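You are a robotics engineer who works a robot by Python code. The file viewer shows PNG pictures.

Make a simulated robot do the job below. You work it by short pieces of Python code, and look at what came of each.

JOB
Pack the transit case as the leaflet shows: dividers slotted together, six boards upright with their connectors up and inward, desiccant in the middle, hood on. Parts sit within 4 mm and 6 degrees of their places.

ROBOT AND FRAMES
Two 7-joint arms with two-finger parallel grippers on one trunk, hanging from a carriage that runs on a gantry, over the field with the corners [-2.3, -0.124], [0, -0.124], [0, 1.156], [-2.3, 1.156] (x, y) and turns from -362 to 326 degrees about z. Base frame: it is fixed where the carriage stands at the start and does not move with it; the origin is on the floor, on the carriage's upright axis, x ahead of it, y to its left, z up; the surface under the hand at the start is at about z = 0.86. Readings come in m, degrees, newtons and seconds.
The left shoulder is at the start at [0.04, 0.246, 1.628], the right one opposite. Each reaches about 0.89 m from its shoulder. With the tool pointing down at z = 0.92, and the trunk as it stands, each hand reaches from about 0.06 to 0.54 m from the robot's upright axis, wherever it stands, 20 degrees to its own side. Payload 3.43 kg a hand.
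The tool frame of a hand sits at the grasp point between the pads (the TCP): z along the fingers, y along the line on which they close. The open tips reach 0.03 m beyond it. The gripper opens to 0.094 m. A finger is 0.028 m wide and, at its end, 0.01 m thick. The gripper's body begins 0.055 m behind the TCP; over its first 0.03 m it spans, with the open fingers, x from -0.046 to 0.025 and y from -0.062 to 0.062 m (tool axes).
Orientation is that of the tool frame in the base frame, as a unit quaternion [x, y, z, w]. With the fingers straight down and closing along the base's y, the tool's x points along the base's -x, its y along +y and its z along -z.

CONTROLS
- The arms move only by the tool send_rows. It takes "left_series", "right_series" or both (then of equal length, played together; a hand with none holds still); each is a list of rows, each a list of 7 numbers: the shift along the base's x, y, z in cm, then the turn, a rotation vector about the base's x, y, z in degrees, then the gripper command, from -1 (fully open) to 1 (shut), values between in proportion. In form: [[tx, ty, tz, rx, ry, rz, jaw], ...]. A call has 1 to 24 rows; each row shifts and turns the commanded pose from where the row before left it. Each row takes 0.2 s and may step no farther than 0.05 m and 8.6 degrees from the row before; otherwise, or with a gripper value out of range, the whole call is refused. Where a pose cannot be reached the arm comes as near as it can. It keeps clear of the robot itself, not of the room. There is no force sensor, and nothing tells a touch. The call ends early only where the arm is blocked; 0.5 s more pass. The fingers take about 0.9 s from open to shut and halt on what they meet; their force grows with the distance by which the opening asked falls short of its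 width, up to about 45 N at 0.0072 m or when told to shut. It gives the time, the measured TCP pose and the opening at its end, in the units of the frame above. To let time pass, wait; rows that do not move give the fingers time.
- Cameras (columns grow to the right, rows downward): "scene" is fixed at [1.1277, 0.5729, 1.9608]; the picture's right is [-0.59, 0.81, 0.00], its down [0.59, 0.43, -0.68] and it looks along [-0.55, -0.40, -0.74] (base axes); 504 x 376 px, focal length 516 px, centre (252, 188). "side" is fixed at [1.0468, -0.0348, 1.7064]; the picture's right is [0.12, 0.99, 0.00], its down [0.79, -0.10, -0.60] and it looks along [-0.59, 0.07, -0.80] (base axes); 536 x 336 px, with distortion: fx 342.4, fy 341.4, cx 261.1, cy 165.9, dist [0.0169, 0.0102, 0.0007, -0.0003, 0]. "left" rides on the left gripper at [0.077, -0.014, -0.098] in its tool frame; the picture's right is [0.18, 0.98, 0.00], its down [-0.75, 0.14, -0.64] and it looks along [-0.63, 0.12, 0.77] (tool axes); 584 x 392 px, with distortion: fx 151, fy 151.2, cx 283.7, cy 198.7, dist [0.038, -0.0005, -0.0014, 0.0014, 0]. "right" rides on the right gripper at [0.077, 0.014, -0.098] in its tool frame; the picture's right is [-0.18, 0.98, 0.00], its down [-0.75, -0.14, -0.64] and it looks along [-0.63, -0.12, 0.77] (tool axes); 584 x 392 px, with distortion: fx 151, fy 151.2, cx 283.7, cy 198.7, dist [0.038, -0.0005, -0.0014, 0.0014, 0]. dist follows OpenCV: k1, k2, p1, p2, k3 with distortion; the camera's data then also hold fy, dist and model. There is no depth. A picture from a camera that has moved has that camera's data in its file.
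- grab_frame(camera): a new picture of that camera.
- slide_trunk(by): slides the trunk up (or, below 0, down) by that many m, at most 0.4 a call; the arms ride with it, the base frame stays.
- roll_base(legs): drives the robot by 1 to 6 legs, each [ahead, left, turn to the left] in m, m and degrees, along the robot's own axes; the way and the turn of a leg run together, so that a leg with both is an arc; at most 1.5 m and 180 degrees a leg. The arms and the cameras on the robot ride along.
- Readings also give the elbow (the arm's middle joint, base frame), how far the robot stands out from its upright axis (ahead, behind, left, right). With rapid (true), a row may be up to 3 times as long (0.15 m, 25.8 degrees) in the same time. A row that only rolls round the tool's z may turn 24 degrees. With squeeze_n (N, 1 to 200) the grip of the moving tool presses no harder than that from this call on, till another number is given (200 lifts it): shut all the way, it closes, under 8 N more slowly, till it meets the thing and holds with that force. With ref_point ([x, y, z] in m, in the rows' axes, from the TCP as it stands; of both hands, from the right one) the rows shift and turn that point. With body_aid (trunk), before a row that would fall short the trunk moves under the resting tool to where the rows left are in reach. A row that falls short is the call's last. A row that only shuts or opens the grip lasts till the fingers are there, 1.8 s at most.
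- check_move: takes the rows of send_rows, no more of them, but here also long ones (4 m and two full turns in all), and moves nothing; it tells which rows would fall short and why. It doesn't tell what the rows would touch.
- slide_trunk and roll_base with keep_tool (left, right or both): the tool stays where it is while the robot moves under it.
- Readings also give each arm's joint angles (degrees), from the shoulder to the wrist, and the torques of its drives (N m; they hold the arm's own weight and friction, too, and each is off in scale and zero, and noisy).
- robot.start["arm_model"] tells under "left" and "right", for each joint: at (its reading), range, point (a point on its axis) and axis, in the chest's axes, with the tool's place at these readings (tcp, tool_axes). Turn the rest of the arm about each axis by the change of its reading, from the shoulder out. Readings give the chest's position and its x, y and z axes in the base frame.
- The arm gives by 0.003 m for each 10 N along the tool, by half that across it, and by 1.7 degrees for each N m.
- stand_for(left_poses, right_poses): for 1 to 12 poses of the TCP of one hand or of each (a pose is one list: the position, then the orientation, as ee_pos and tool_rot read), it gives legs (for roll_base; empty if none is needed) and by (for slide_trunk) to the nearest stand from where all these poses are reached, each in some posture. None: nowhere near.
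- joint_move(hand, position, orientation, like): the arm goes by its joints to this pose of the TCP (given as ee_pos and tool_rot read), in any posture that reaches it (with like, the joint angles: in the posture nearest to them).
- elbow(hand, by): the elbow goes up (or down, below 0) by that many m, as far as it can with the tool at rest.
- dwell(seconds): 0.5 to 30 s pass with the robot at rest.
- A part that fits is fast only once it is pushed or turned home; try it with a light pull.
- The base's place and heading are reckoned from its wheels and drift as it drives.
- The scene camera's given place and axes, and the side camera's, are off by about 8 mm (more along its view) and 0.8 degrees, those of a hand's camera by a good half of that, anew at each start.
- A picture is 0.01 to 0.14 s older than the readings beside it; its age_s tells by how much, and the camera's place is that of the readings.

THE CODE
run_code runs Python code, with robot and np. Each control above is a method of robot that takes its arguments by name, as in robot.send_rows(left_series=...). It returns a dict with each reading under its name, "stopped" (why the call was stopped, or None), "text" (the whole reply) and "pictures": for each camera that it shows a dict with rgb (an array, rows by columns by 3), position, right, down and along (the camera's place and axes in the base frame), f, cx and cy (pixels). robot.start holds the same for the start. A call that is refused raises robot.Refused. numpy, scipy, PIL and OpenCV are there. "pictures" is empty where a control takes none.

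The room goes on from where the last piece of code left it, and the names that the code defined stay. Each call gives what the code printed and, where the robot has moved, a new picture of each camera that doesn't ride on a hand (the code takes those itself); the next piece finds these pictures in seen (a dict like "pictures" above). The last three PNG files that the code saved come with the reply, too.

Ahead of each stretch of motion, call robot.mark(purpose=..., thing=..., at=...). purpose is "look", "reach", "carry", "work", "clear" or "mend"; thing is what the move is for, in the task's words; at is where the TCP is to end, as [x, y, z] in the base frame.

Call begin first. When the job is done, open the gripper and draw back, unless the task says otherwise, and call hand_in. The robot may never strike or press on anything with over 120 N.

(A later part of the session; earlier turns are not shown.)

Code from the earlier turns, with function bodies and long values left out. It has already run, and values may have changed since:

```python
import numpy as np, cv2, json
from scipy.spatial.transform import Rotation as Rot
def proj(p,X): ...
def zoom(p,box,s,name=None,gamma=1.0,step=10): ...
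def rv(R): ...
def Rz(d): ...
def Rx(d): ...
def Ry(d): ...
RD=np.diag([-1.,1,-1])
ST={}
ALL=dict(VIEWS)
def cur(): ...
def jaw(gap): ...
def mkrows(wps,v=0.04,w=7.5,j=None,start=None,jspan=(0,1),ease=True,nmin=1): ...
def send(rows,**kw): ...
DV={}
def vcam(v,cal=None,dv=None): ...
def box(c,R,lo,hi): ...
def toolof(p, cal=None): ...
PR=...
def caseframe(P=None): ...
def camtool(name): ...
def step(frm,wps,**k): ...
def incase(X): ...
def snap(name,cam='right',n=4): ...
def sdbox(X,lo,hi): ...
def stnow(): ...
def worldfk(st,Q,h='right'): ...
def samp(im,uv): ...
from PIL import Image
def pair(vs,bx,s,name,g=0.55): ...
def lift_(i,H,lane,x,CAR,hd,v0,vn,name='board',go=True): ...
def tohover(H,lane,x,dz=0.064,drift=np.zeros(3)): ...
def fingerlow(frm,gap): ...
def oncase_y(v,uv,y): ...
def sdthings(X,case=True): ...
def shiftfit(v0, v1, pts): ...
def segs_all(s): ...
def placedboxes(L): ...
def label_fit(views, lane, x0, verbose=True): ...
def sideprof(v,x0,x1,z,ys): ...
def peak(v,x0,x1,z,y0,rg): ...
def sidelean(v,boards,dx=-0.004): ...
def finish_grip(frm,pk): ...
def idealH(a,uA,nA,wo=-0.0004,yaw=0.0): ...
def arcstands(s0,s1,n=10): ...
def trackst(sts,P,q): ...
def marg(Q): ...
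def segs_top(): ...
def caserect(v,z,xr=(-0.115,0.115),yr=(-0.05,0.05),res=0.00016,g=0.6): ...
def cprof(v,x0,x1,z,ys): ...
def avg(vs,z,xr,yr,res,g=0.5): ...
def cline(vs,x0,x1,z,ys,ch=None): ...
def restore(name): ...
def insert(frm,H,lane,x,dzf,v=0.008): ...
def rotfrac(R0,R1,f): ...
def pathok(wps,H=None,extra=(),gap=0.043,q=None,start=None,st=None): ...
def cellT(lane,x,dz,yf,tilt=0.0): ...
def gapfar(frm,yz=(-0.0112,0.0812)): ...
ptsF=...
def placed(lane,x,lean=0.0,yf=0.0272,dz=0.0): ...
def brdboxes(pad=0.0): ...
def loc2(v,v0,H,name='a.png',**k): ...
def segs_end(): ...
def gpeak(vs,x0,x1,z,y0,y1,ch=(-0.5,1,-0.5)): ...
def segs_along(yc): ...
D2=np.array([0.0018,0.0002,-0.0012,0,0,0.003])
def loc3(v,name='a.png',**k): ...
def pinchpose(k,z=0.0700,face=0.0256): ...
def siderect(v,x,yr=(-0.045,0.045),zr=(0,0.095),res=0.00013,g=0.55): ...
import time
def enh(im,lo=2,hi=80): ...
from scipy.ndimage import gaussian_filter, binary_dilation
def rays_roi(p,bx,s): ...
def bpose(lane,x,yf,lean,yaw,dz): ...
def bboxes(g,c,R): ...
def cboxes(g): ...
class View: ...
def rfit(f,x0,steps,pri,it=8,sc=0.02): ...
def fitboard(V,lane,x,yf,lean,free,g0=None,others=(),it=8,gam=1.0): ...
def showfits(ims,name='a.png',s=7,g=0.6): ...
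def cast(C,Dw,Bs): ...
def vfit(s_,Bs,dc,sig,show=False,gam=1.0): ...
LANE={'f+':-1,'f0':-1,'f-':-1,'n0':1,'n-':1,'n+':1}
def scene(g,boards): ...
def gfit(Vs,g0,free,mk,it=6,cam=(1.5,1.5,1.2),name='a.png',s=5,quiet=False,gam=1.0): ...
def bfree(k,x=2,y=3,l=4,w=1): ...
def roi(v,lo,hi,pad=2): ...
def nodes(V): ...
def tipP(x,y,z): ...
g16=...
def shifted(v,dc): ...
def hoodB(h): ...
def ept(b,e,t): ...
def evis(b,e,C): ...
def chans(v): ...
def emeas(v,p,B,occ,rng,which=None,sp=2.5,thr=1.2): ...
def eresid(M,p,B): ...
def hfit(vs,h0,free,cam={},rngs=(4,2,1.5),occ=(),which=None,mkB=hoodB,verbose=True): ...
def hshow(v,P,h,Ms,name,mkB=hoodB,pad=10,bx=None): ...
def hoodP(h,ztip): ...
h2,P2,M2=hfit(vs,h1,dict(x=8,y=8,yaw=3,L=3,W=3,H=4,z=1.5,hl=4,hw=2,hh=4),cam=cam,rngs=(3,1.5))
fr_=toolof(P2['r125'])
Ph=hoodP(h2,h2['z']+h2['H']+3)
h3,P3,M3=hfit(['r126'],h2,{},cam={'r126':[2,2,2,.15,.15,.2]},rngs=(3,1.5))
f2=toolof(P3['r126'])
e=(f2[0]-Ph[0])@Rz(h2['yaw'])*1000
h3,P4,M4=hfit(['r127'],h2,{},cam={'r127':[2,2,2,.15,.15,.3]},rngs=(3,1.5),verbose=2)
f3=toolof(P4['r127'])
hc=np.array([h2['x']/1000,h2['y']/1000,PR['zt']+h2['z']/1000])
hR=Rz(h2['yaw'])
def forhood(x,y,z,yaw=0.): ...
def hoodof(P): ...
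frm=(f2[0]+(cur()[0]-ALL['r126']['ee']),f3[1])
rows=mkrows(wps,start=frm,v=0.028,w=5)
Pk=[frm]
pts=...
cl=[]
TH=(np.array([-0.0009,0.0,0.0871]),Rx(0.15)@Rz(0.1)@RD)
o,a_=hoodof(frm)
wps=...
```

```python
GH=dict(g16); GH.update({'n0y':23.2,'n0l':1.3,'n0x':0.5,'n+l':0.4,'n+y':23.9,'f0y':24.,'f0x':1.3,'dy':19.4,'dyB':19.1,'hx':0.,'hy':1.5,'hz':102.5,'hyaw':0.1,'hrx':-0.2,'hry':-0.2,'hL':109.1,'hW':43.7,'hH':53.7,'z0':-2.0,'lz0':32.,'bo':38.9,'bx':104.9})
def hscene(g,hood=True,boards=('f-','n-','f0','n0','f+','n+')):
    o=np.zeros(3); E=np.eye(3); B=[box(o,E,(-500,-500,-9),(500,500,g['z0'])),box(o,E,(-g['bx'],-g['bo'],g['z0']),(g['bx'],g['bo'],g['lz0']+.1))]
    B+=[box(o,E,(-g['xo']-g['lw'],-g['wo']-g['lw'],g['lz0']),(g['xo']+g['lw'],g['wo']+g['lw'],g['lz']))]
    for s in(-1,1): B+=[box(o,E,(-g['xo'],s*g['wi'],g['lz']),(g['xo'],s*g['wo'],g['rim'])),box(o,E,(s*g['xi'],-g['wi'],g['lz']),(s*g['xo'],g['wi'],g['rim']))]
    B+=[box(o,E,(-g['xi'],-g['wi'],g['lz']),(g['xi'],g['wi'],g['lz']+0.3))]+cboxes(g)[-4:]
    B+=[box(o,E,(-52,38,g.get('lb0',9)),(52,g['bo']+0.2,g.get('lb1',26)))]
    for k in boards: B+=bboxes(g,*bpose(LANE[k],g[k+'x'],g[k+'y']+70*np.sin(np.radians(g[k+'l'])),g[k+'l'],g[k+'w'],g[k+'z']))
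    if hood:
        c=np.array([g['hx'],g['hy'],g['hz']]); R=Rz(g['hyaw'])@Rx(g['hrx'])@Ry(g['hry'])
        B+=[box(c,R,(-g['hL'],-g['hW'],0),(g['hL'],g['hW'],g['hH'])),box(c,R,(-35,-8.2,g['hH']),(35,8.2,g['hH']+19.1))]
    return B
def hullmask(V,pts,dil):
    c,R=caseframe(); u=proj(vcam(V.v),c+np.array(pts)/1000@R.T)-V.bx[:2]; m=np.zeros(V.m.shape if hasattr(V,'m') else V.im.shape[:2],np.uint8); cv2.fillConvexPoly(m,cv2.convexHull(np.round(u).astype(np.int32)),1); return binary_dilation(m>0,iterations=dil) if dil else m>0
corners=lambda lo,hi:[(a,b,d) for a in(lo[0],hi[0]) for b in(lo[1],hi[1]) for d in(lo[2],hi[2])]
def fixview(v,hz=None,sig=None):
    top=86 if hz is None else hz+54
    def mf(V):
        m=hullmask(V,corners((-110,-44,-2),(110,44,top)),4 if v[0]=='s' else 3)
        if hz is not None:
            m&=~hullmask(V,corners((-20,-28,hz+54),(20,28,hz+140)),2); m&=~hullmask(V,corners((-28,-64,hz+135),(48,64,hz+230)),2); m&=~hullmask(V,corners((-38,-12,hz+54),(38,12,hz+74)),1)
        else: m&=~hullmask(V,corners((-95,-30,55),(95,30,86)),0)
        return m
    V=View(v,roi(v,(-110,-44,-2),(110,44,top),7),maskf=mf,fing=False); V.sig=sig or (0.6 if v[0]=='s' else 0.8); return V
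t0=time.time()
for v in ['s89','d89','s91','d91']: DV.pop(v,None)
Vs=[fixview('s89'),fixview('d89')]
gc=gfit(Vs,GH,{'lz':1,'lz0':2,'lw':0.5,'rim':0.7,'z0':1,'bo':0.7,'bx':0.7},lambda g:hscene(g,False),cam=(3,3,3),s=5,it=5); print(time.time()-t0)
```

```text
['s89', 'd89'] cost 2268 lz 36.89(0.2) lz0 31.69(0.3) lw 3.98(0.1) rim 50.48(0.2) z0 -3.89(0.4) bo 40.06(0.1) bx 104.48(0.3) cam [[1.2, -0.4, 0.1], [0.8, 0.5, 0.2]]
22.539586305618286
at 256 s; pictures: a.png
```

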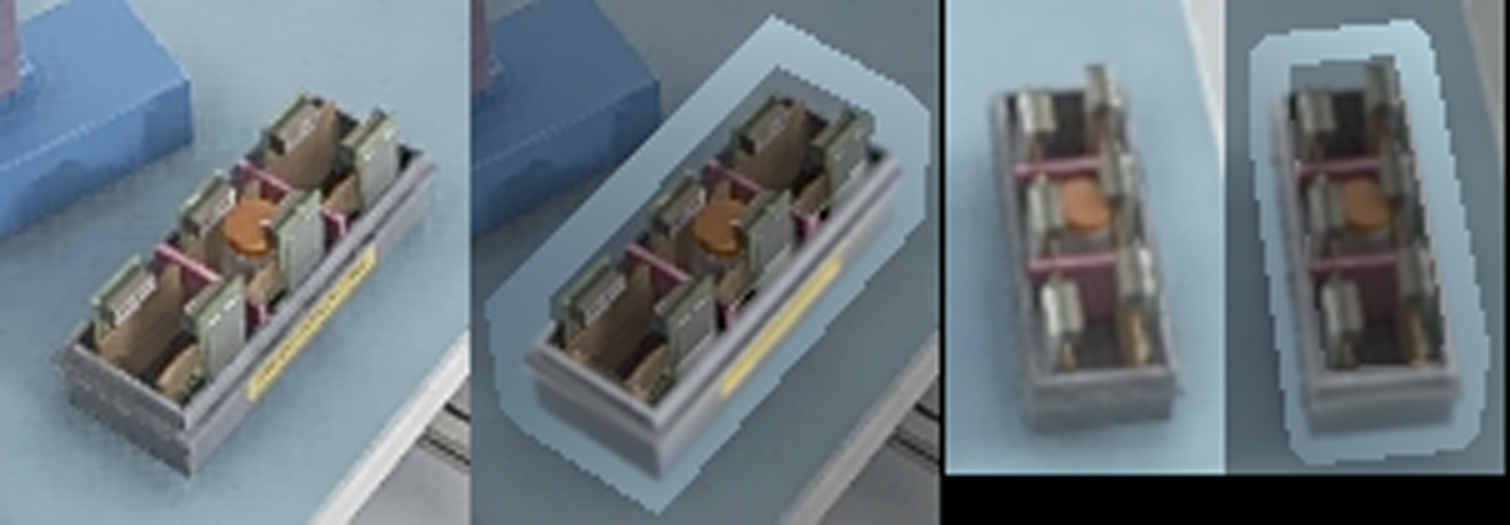

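```python
t0=time.time()
GH.update(lz=36.9,lz0=31.7,lw=4.4,rim=49.3,z0=-2.7,bo=39.2)
Vs=[fixview('s91',102.5),fixview('d91',102.5)]
gh=gfit(Vs,GH,{'hx':3,'hy':3,'hz':1,'hyaw':0.5,'hrx':0.2,'hry':0.2,'hL':0.5,'hW':0.5,'hH':0.7},hscene,cam=(2,2,2),s=5,it=5); print(time.time()-t0)
# hand camera: leaflet plane from two located views, then the pose of r128
def bp(v,s1=0.8,s2=4):
    a=np.log(ALL[v]['rgb'].astype(float)+20); return [gaussian_filter(a[...,k],s1)-gaussian_filter(a[...,k],s2) for k in(0,2)]
BP={}
def bpv(v):
    if v not in BP: BP[v]=bp(v)
    return BP[v]
def leafX(q,U):
    o=np.array([0.4,q[0],PR['zt']]); R=Rz(q[1])@Rx(q[2]); return o+np.c_[U[:,0],np.zeros(len(U)),U[:,1]]@R.T
def leafrect(v,q,res=0.0006):
    a,b=np.meshgrid(np.arange(-0.22,0.23,res),np.arange(0,0.3,res)[::-1]); X=leafX(q,np.c_[a.ravel(),b.ravel()]); p=vcam(v); uv=proj(p,X).astype(np.float32); uv[((X-p['position'])@p['along'])<0.05]=-9
    return cv2.remap(ALL[v]['rgb'],uv[:,0].reshape(a.shape),uv[:,1].reshape(a.shape),cv2.INTER_LINEAR)[:,::-1]
```

```text
['s91', 'd91'] cost 2205 hx -0.19(0.2) hy 1.75(0.2) hz 103.67(0.2) hyaw -0.07(0.1) hrx 0.31(0.1) hry 0.02(0.1) hL 109.64(0.2) hW 43.48(0.1) hH 55.92(0.3) cam [[1.0, -0.2, -0.3], [0.8, 0.5, -0.5]]
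32.21182632446289
at 256 s; pictures: a.png
```

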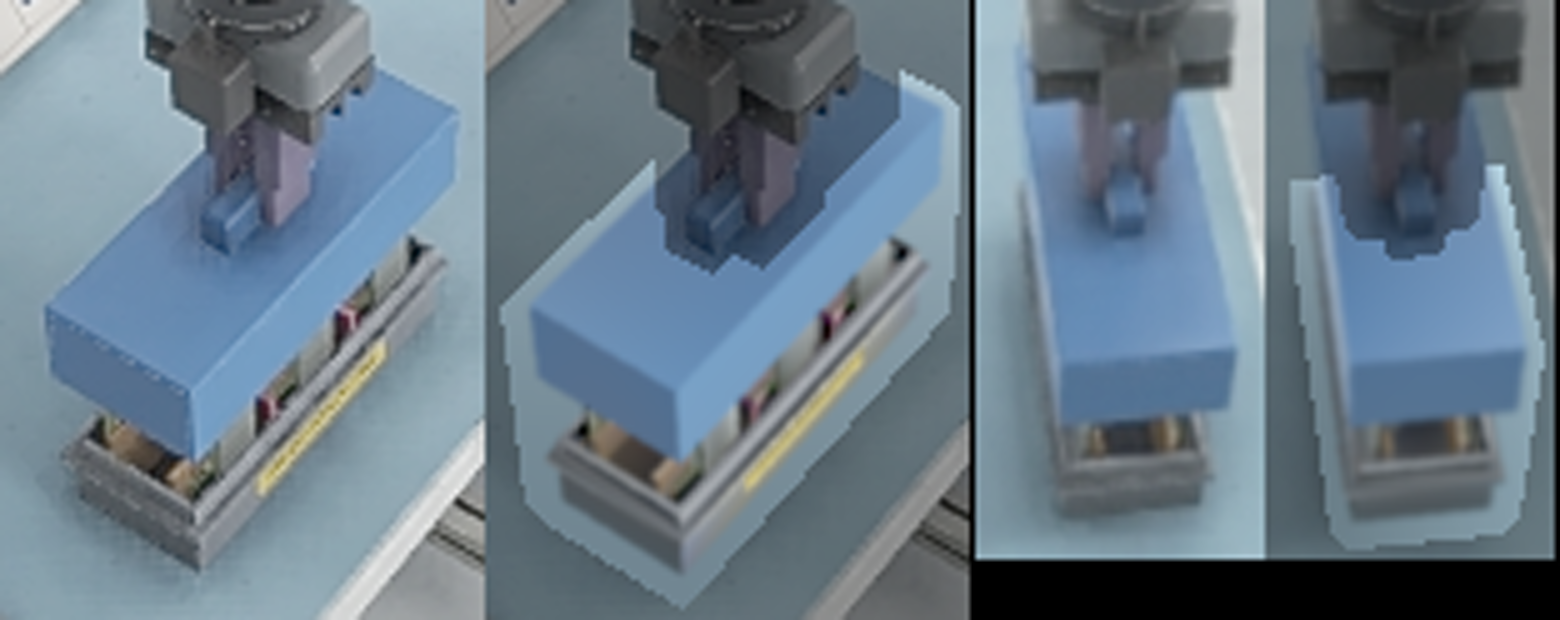

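```python
frm=camtool('r128'); c_,R_=caseframe(); frm=(frm[0]+R_@np.array([-0.1,0.05,0.3])/1000,Rz(-0.1)@Rx(0.15)@frm[1]); print(hoodof(frm))
step(frm,[forhood(0,0.2,88),forhood(0,0,55)],v=0.012)
time.sleep(0.3)
snap('r129'); DV['r129']=D2.copy(); snap('s92','scene'); snap('d92','side')
o,a_=hoodof(camtool('r129')); print(o,a_, shiftfit('s67','s92',ptsF))
G=dict(gh); G.update(hx=o[0],hy=o[1],hz=o[2]+0.6,hyaw=a_[2],hrx=a_[0]+0.2,hry=a_[1])
Vs=[fixview('s92',o[2]),fixview('d92',o[2])]
gh2=gfit(Vs,G,{'hx':3,'hy':3,'hz':1,'hyaw':0.5,'hrx':0.2,'hry':0.2,'hH':0.5},hscene,cam=(2,2,2),s=5,it=5)
zoom(ALL['s92'],(195,160,295,275),9,'b.png',0.7,10); zoom(ALL['d92'],(245,120,305,215),10,'c.png',0.7,10)
```

```text
(array([ -0.09,   1.94, 103.15]), array([-0.1 , -0.22,  0.03]))
n 6 asked [  0.4  -2.1 -48.1] read [  0.1  -2.9 -48.7] pos [0.4723 0.0669 1.0055] rot err [-0.27 -0.23 -0.2 ] gap 0.0154 q [1.8, 76.1, -37.5, 89.7, -54.1, -13.8, 112.3] tq [7.93, 18.59, 7.43, 1.88, 0.21, 0.02, 0.06]
[ 0.7  -1.07 54.46] [-0.24 -0.18  0.05] [0.0003 0.     0.1287]
['s92', 'd92'] cost 1300 hx -0.46(0.2) hy -0.77(0.1) hz 55.30(0.3) hyaw 0.07(0.1) hrx 0.18(0.1) hry -0.14(0.1) hH 56.57(0.3) cam [[0.9, -0.1, -0.0], [0.4, 0.3, 0.0]]
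at 257 s; pictures: scene, side, a.png, b.png, c.png
```

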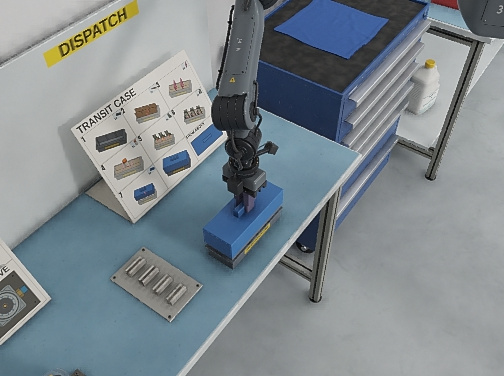

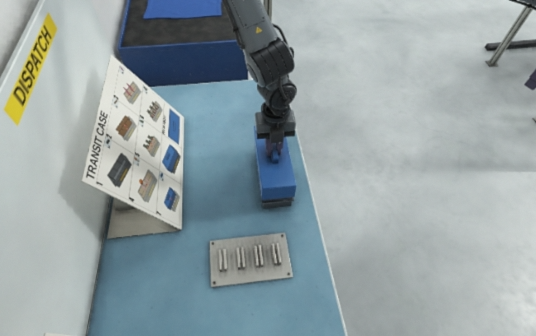

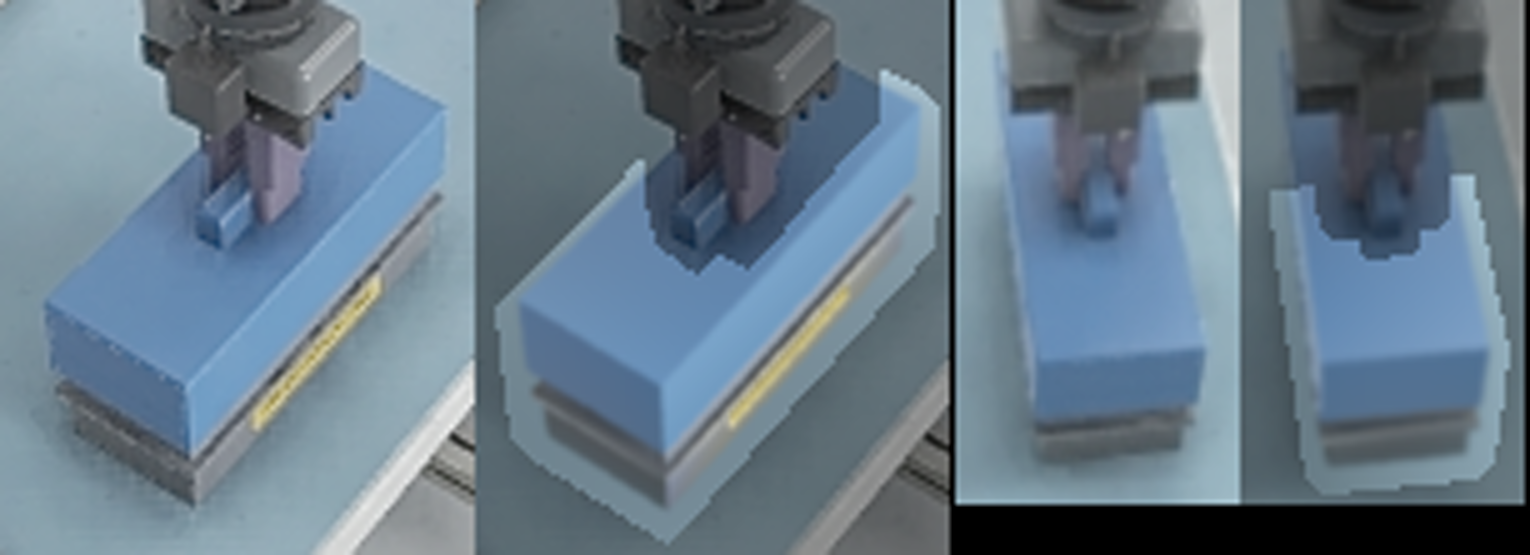

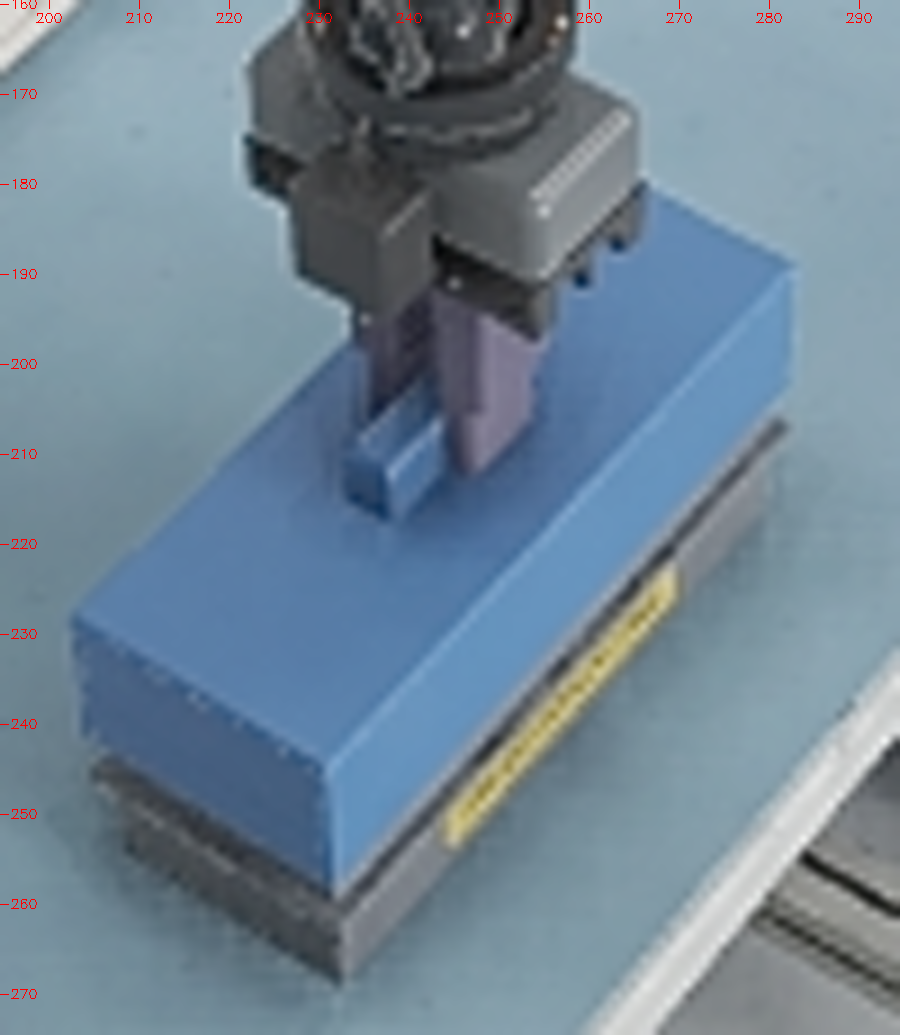

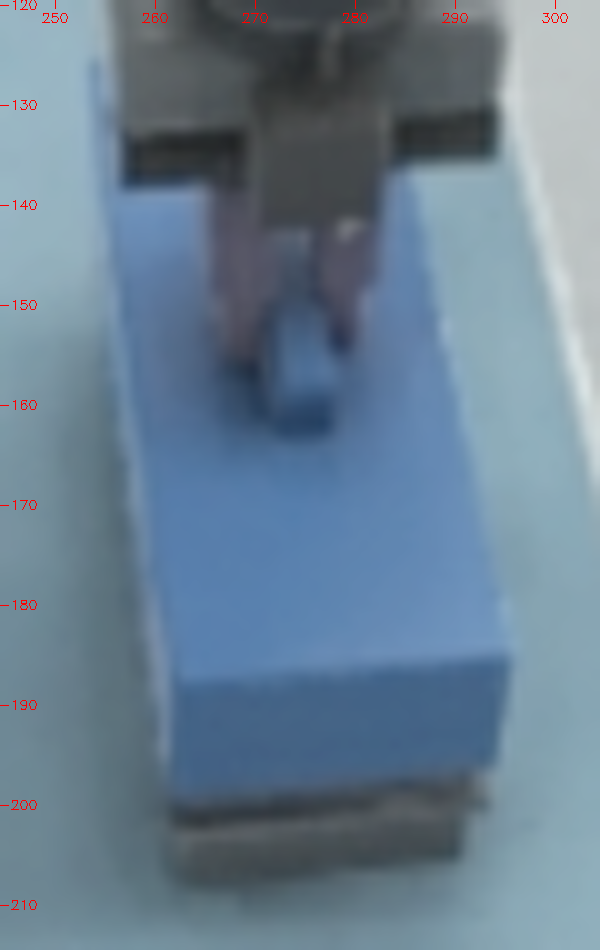

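```python
f_=camtool('r129'); frm=(f_[0]+R_@np.array([-0.55,0.15,0.3])/1000,Rx(0.1)@f_[1]); o,a_=hoodof(frm); print(o,a_)
robot.mark(purpose='carry',thing='hood',at=forhood(0,0,37)[0].round(4).tolist())
rows=[[-0.005,0.04,-0.15,0,0,0,1],[-0.005,0.03,-0.15,0,0,0,1]]+[[0,0,-0.17,0,0,0,1]]*4
p0=cur()[0]; tq0=np.array(ST['right_joint torques']); r=send(rows); print(np.round((cur()[0]-p0)*1000,1),np.round(np.array(rows)[:,:3].sum(0)*10,1),np.round(np.array(ST['right_joint torques'])-tq0,2),ST['right_finger_gap'],r['stopped'])
snap('r130'); DV['r130']=D2.copy(); snap('s93','scene'); snap('d93','side')
o,a_=hoodof(camtool('r130')); print(o,a_)
G=dict(gh2); G.update(hx=o[0]-0.5,hy=o[1],hz=o[2]+0.7,hyaw=a_[2],hrx=a_[0]+0.3,hry=a_[1])
Vs=[fixview('s93',o[2]),fixview('d93',o[2])]
gh3=gfit(Vs,G,{'hx':3,'hy':3,'hz':1.5,'hyaw':0.5,'hrx':0.5,'hry':0.5},hscene,cam=(2,2,2),s=5,it=4,name=None)
pair(['s92','s93'],(195,175,290,275),8,'b.png',0.7)
dd=ALL['r130']['rgb'].astype(float)-ALL['r129']['rgb']; Image.fromarray(cv2.resize(np.clip(128+3*dd[:260,140:360],0,255).astype(np.uint8),None,fx=3,fy=3)).save('a.png')
```

```text
[ 0.15 -0.76 54.76] [-0.14 -0.17  0.05]
[ -0.5   3.1 -11.8] [-0.1  0.7 -9.8] [-0.14 -0.38 -0.16 -0.07  0.01 -0.11  0.03] 0.0154 None
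[-0.51  1.41 42.85] [-0.19 -0.18  0.07]
['s93', 'd93'] cost 1302 hx -1.82(0.2) hy 0.62(0.1) hz 44.07(0.2) hyaw -0.08(0.1) hrx 0.71(0.1) hry -0.29(0.1) cam [[-0.3, -0.3, 0.1], [-0.1, 0.6, 0.2]]
at 259 s; pictures: scene, side, b.png, a.png
```

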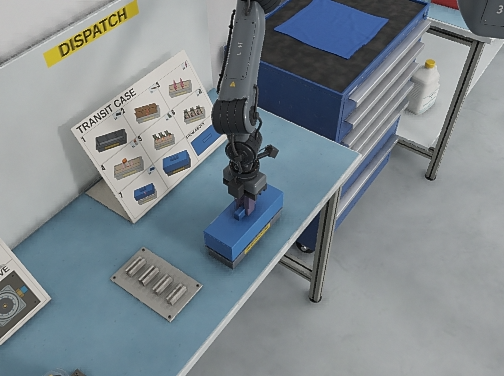

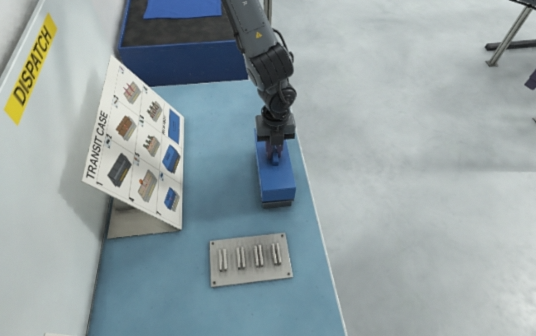

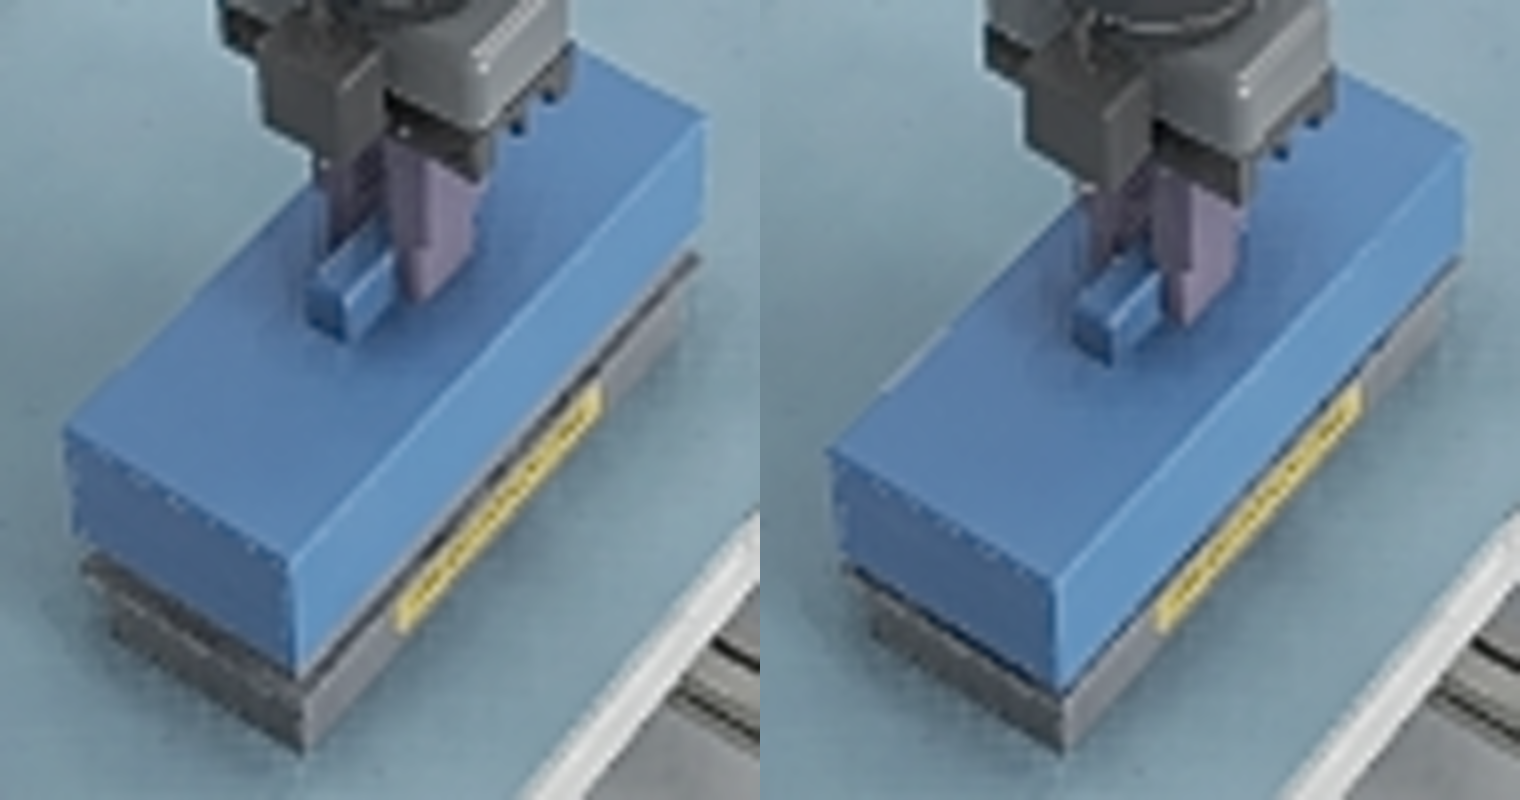

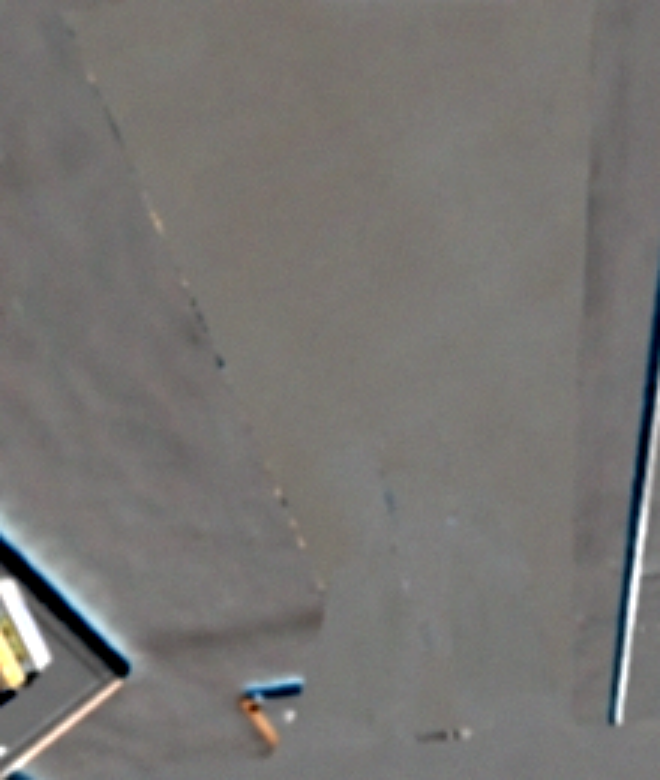

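```python
robot.mark(purpose='work',thing='hood',at=forhood(0,0,37)[0].round(4).tolist())
rows=[[0.004,-0.004,-0.17,0,0,0,1]]*5
p0=cur()[0]; tq0=np.array(ST['right_joint torques']); r=send(rows); print(np.round((cur()[0]-p0)*1000,1),np.round(np.array(rows)[:,:3].sum(0)*10,1),np.round(np.array(ST['right_joint torques'])-tq0,2),ST['right_finger_gap'],r['stopped'])
snap('r131'); DV['r131']=D2.copy(); snap('s94','scene'); snap('d94','side')
o,a_=hoodof(camtool('r131')); print(o,a_)
def fext(dtq):
    q=np.array(ST['right_joint angles'],float); st=stnow(); J=np.stack([(worldfk(st,(q+e*0.1)[None])[0][0]-worldfk(st,q[None])[0][0])/np.radians(0.1) for e in np.eye(7)],1)
    return np.round(J[2],2),np.round(np.linalg.lstsq(J.T,-dtq,rcond=None)[0],1)
print(fext(np.array(ST['right_joint torques'])-tq0))
G=dict(gh3); G.update(hx=o[0]-0.8,hy=o[1]-0.3,hz=max(o[2]+0.9,37.2),hyaw=a_[2],hrx=0.2,hry=0)
Vs=[fixview('s94',o[2]),fixview('d94',o[2])]
gh4=gfit(Vs,G,{'hx':3,'hy':3,'hz':1.5,'hyaw':0.5,'hrx':0.5,'hry':0.5},hscene,cam=(1,1,1),s=5,it=4,name=None)
pair(['s93','s94'],(195,175,290,275),8,'b.png',0.7); pair(['d93','d94'],(248,150,302,215),12,'c.png',0.7)
dd=ALL['r131']['rgb'].astype(float)-ALL['r130']['rgb']; Image.fromarray(cv2.resize(np.clip(128+3*dd[:260,140:360],0,255).astype(np.uint8),None,fx=3,fy=3)).save('a.png')
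```

```text
[ 0.9 -3.4 -3.6] [ 0.2 -0.2 -8.5] [-1.24 -2.54 -1.31 -1.17  0.69 -0.57 -0.06] 0.0154 None
[ 0.04 -0.82 38.73] [-0.1   0.01  0.1 ]
(array([0.26, 0.3 , 0.24, 0.06, 0.  , 0.  , 0.  ]), array([-3.4,  0.4, 11.4]))
['s94', 'd94'] cost 1145 hx -1.01(0.3) hy -1.06(0.2) hz 40.46(0.3) hyaw 0.10(0.1) hrx 0.70(0.2) hry 0.13(0.2) cam [[0.3, -1.1, 0.1], [-0.3, 0.2, 0.2]]
at 260 s; pictures: scene, side, b.png, c.png, a.png
```

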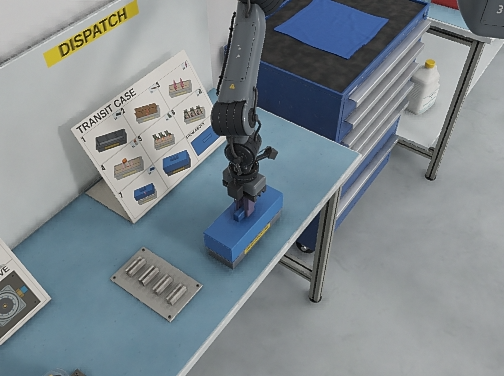

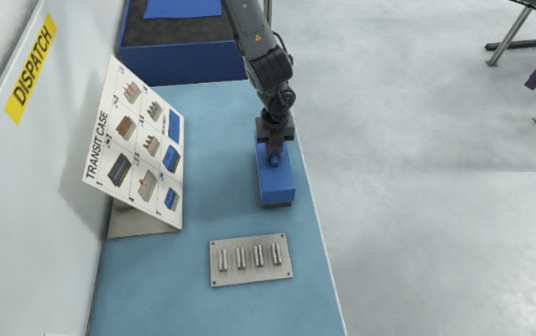

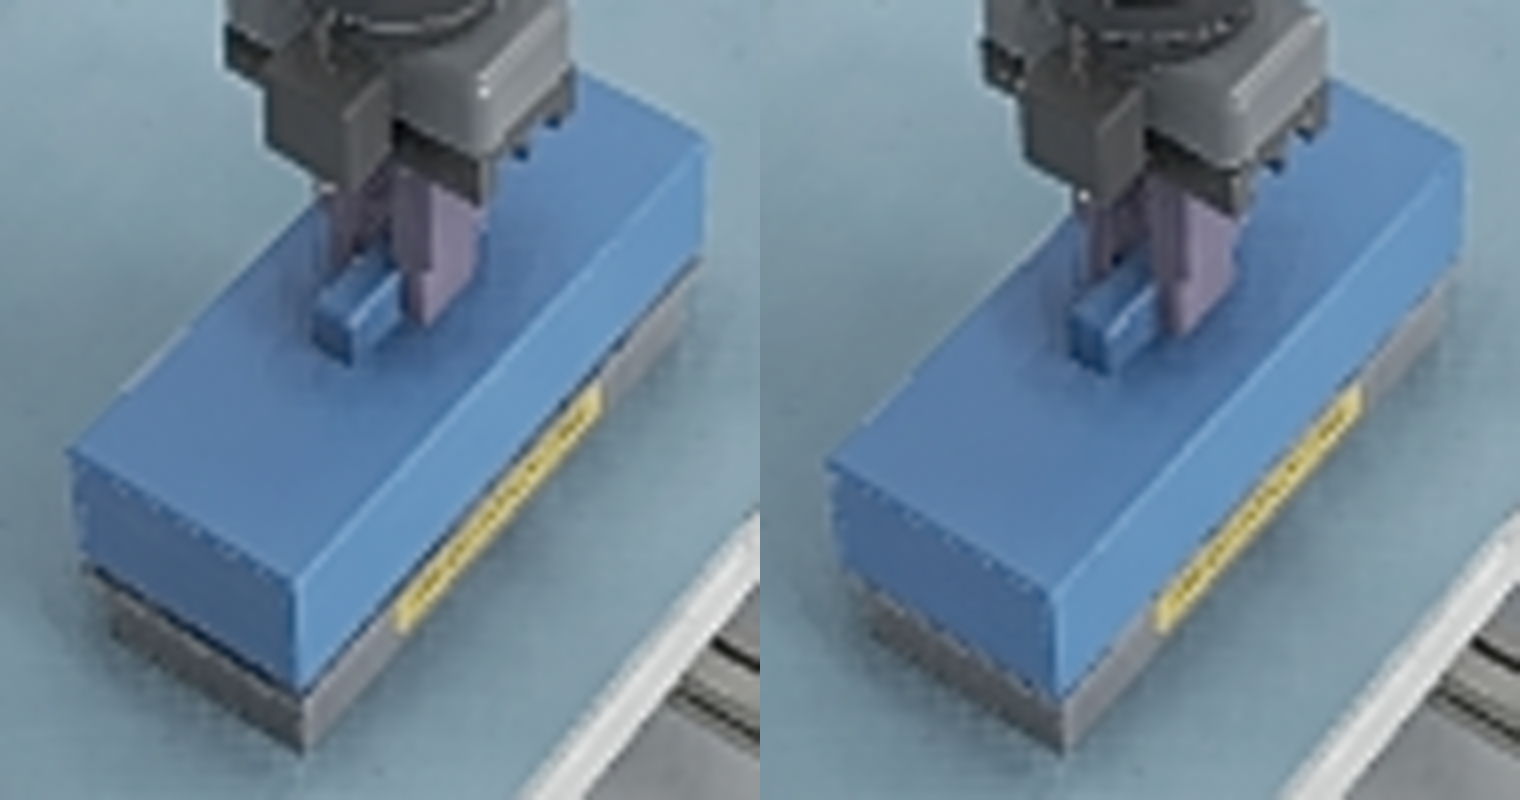

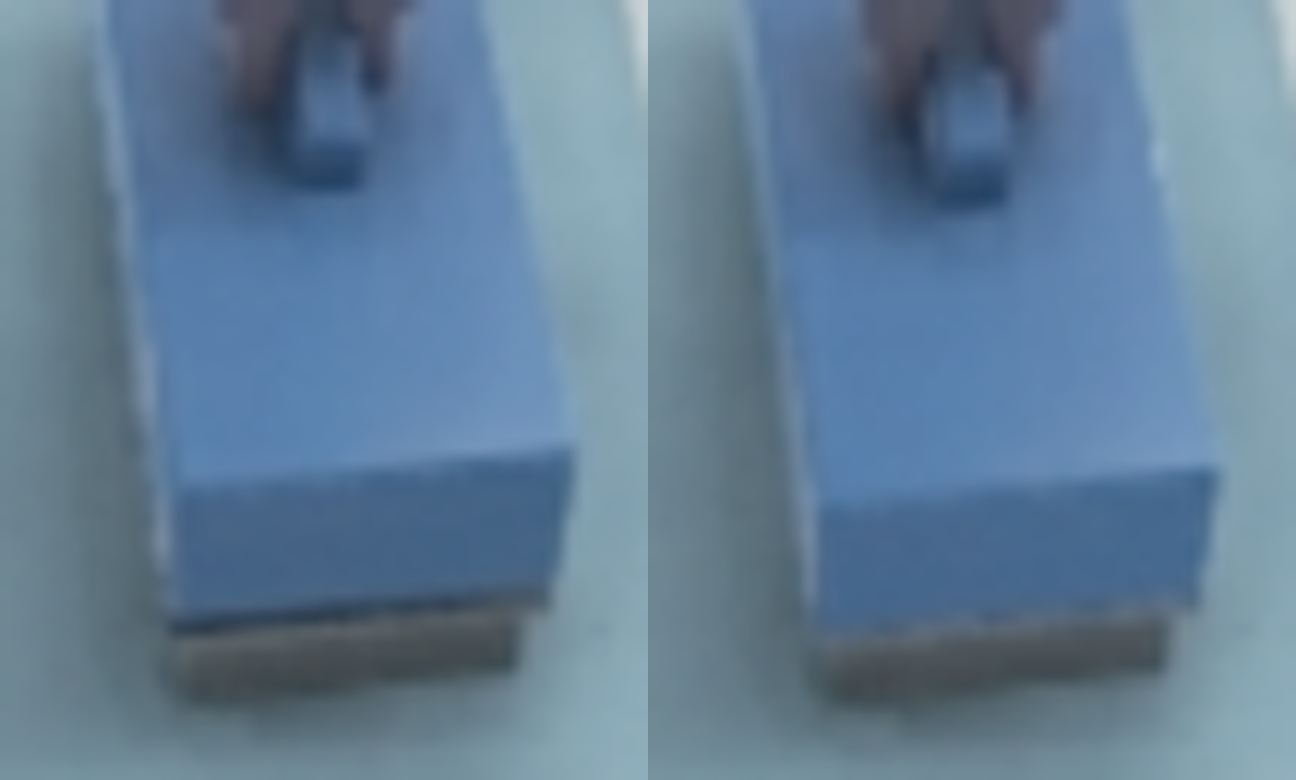

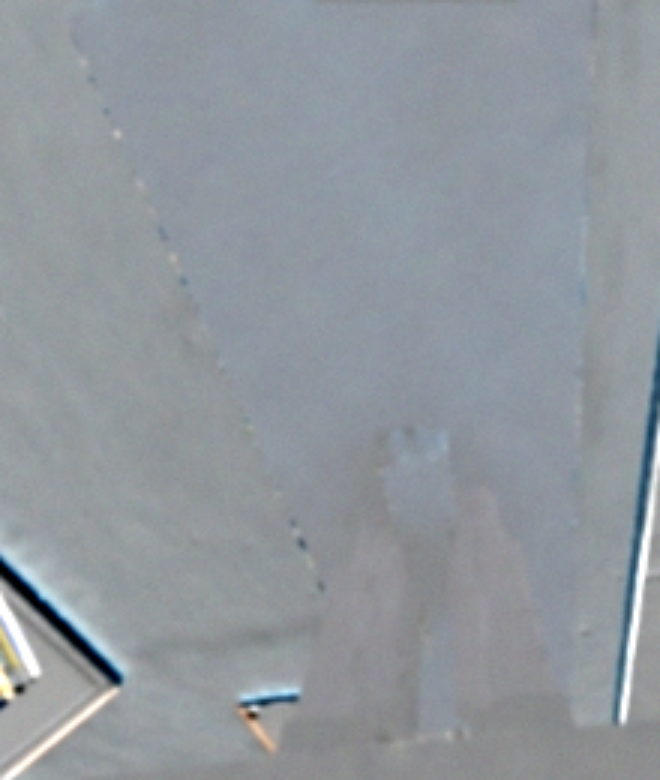

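```python
ptsL=np.array([(x,0.0392,z) for x in np.arange(-0.106,0.1061,0.002) for z in np.arange(-0.004,0.024,0.003)]+[(0.105,y,z) for y in np.arange(-0.042,0.0421,0.002) for z in np.arange(-0.005,0.012,0.003)])
print([np.round(shiftfit('s89',v,ptsL)*[1000,1000,1],2).tolist() for v in('s91','s92','s93','s94')])
def gapprof(v,side):
    c,R=caseframe(); zs=np.arange(0.022,0.056,0.002)
    X=[[(t,0.0437,z) if side=='y' else (0.1095,t*0.38,z) for t in np.linspace(-0.09,0.09,60)] for z in zs]; im=ALL[v]['rgb'].astype(float).mean(2)
    a=np.array([samp(im,proj(vcam(v),c+np.array(x)@R.T)).mean() for x in X]); return np.round(a/a[-1]*100).astype(int).tolist()
for v in('s93','s94'): print(v,gapprof(v,'x'))
for v in('d93','d94'): print(v,gapprof(v,'x'))
tqa=np.array(ST['right_joint torques']); p1=cur()[0]
rows=[[0,0,-0.16,0,0,0,1]]*3
r=send(rows); print(np.round((cur()[0]-p1)*1000,1),np.round(np.array(ST['right_joint torques'])-tq0,2),fext(np.array(ST['right_joint torques'])-tq0)[1],ST['right_finger_gap'],r['stopped'])
snap('r132'); DV['r132']=D2.copy(); snap('s95','scene'); snap('d95','side')
print(hoodof(camtool('r132')),np.round(shiftfit('s89','s95',ptsL)*[1000,1000,1],2)); print(gapprof('s95','x')); print(gapprof('d95','x'))
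pair(['s94','s95'],(195,175,290,275),8,'b.png',0.7); pair(['d94','d95'],(248,150,302,215),12,'c.png',0.7)
```

```text
[[0.01, 0.02, -0.01], [0.01, 0.19, -0.06], [0.03, 0.07, -0.01], [0.36, -0.34, 0.14]]
s93 [65, 67, 68, 69, 71, 75, 82, 90, 92, 82, 64, 50, 51, 67, 86, 97, 100]
s94 [68, 70, 72, 73, 75, 77, 83, 91, 96, 95, 92, 92, 95, 97, 98, 99, 100]
d93 [68, 70, 72, 74, 76, 80, 84, 89, 90, 85, 77, 69, 68, 73, 83, 93, 100]
d94 [65, 67, 69, 71, 73, 77, 81, 87, 93, 95, 96, 97, 97, 98, 98, 99, 100]
[ 0.1 -0.1 -0.1] [-2.35 -5.04 -2.78 -2.4   0.99 -0.6  -0.06] [-6.   0.7 21.7] 0.0154 None
(array([ 0.2 , -0.97, 38.69]), array([-0.16,  0.  ,  0.11])) [ 0.45 -0.31  0.15]
[67, 69, 70, 72, 73, 76, 82, 91, 97, 98, 96, 95, 96, 97, 98, 99, 100]
[65, 66, 68, 71, 73, 77, 82, 88, 93, 96, 97, 97, 98, 98, 99, 99, 100]
at 261 s; pictures: scene, side, b.png, c.png
```

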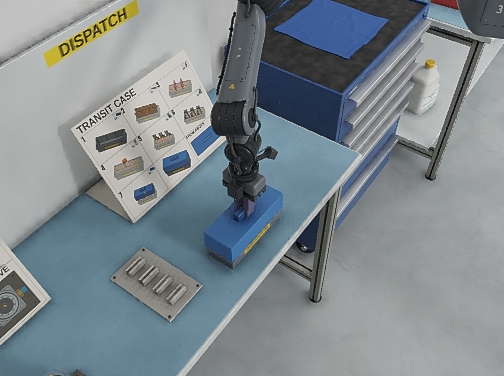

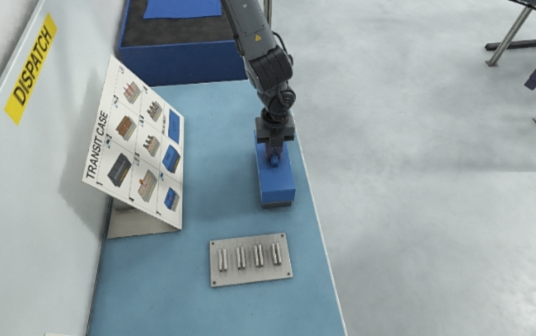

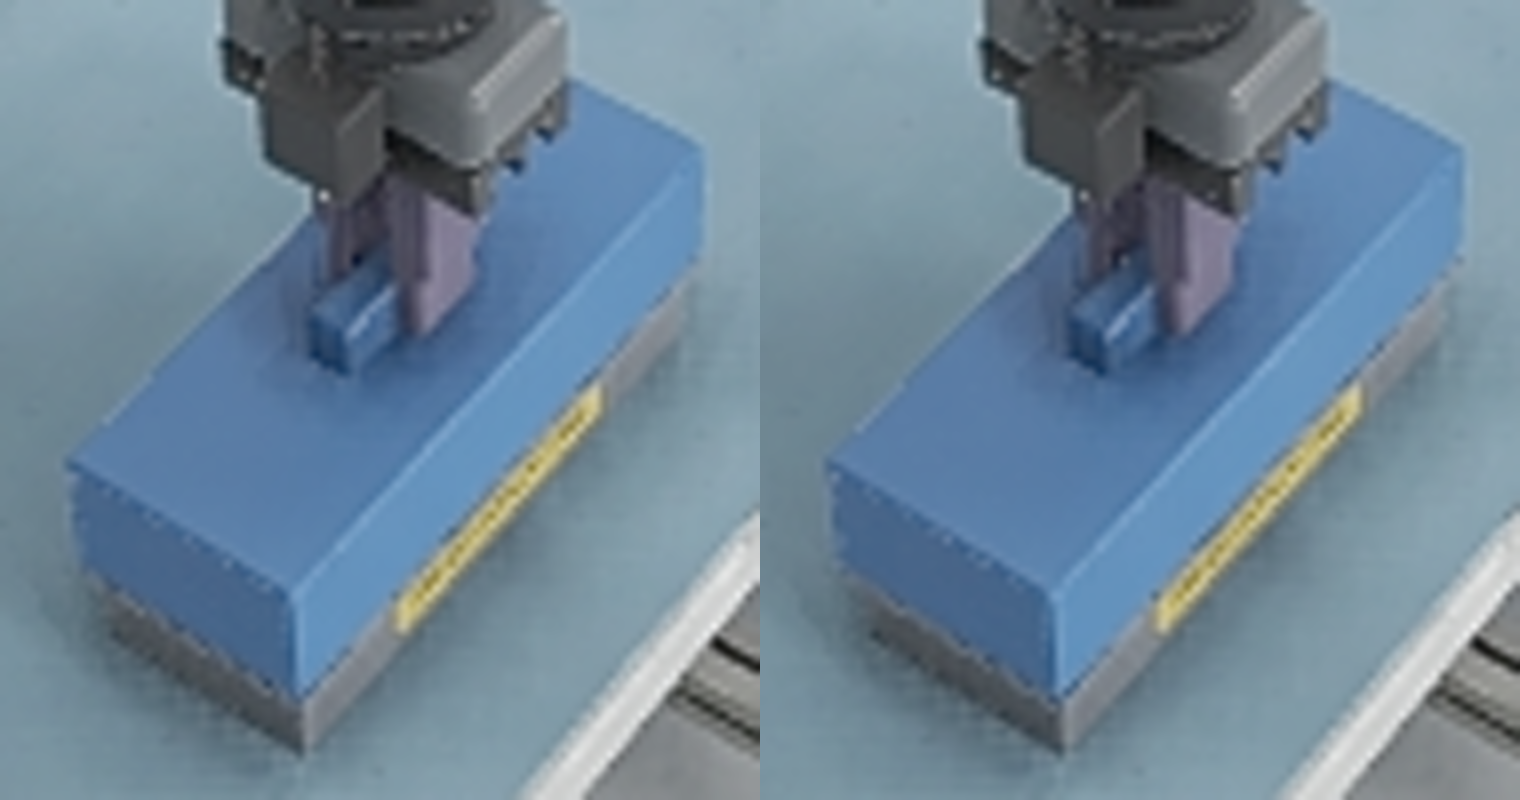

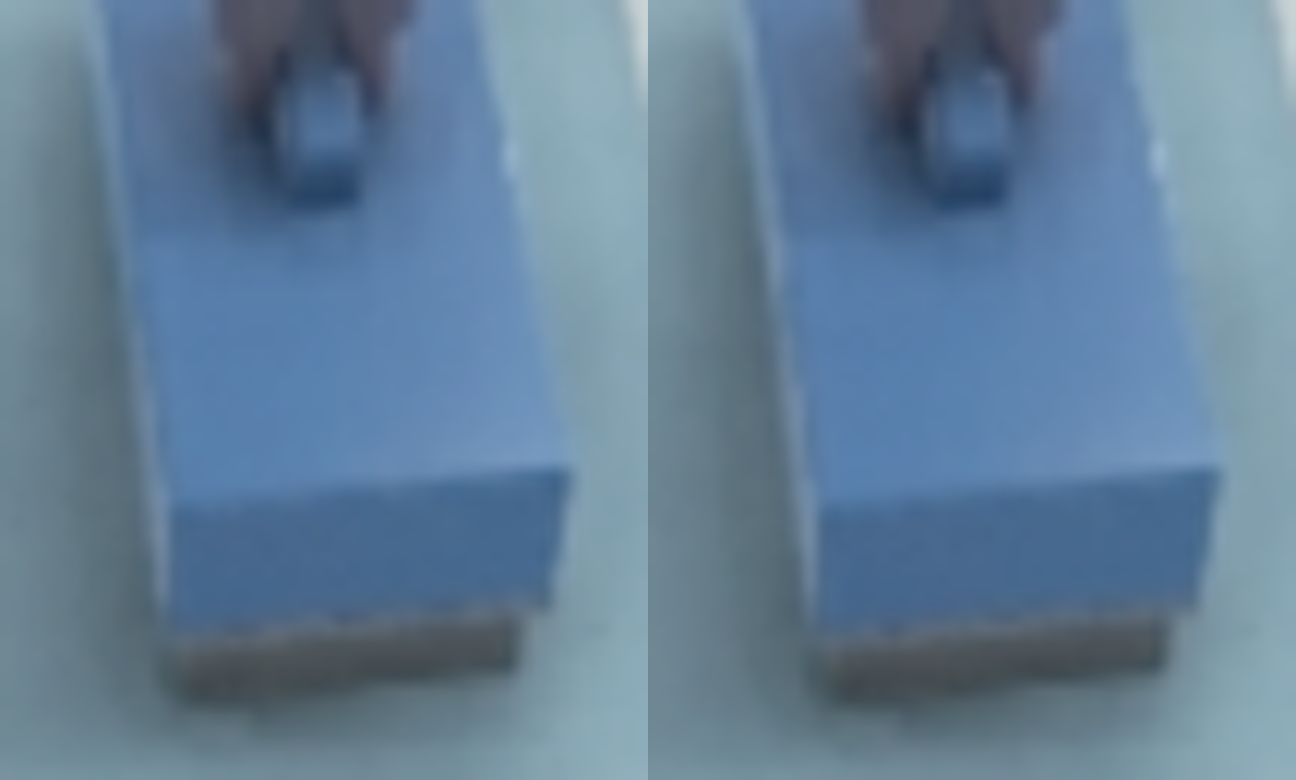

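```python
p2=cur()[0]
robot.mark(purpose='work',thing='hood',at=(p2+[0,0,0.002]).round(4).tolist())
rows=[[0,-0.015,0.28,0,0,0,1]]*2+[[0,-0.015,0.2,0,0,0,1]]+[[0,-0.015,0.13,0,0,0,1]]*3
r=send(rows); print(np.round(np.array(rows)[:,:3].sum(0)*10,1),np.round((cur()[0]-p2)*1000,1),np.round(np.array(ST['right_joint torques'])-tq0,2),fext(np.array(ST['right_joint torques'])-tq0)[1],ST['right_finger_gap'],r['stopped'])
snap('r133'); DV['r133']=D2.copy(); snap('s96','scene'); snap('d96','side')
print(hoodof(camtool('r133')),np.round(shiftfit('s89','s96',ptsL)*[1000,1000,1],2)); print(gapprof('s96','x')); print(gapprof('d96','x'))
pair(['s95','s96'],(195,175,290,275),8,'b.png',0.7); pair(['d95','d96'],(248,150,302,215),12,'c.png',0.7)
```

```text
[ 0.  -0.9 11.5] [-0.7  2.4  4. ] [-0.16  0.06  0.42 -0.1  -0.17  0.16 -0.02] [ 0.1  0.  -0.5] 0.0154 None
(array([-0.04,  0.37, 42.63]), array([-0.15, -0.16,  0.09])) [ 0.2  -0.01  0.07]
[66, 68, 69, 71, 73, 77, 84, 91, 91, 80, 65, 61, 71, 87, 97, 100, 100]
[66, 68, 70, 72, 75, 79, 84, 88, 88, 84, 77, 73, 75, 82, 90, 96, 100]
at 262 s; pictures: scene, side, b.png, c.png
```

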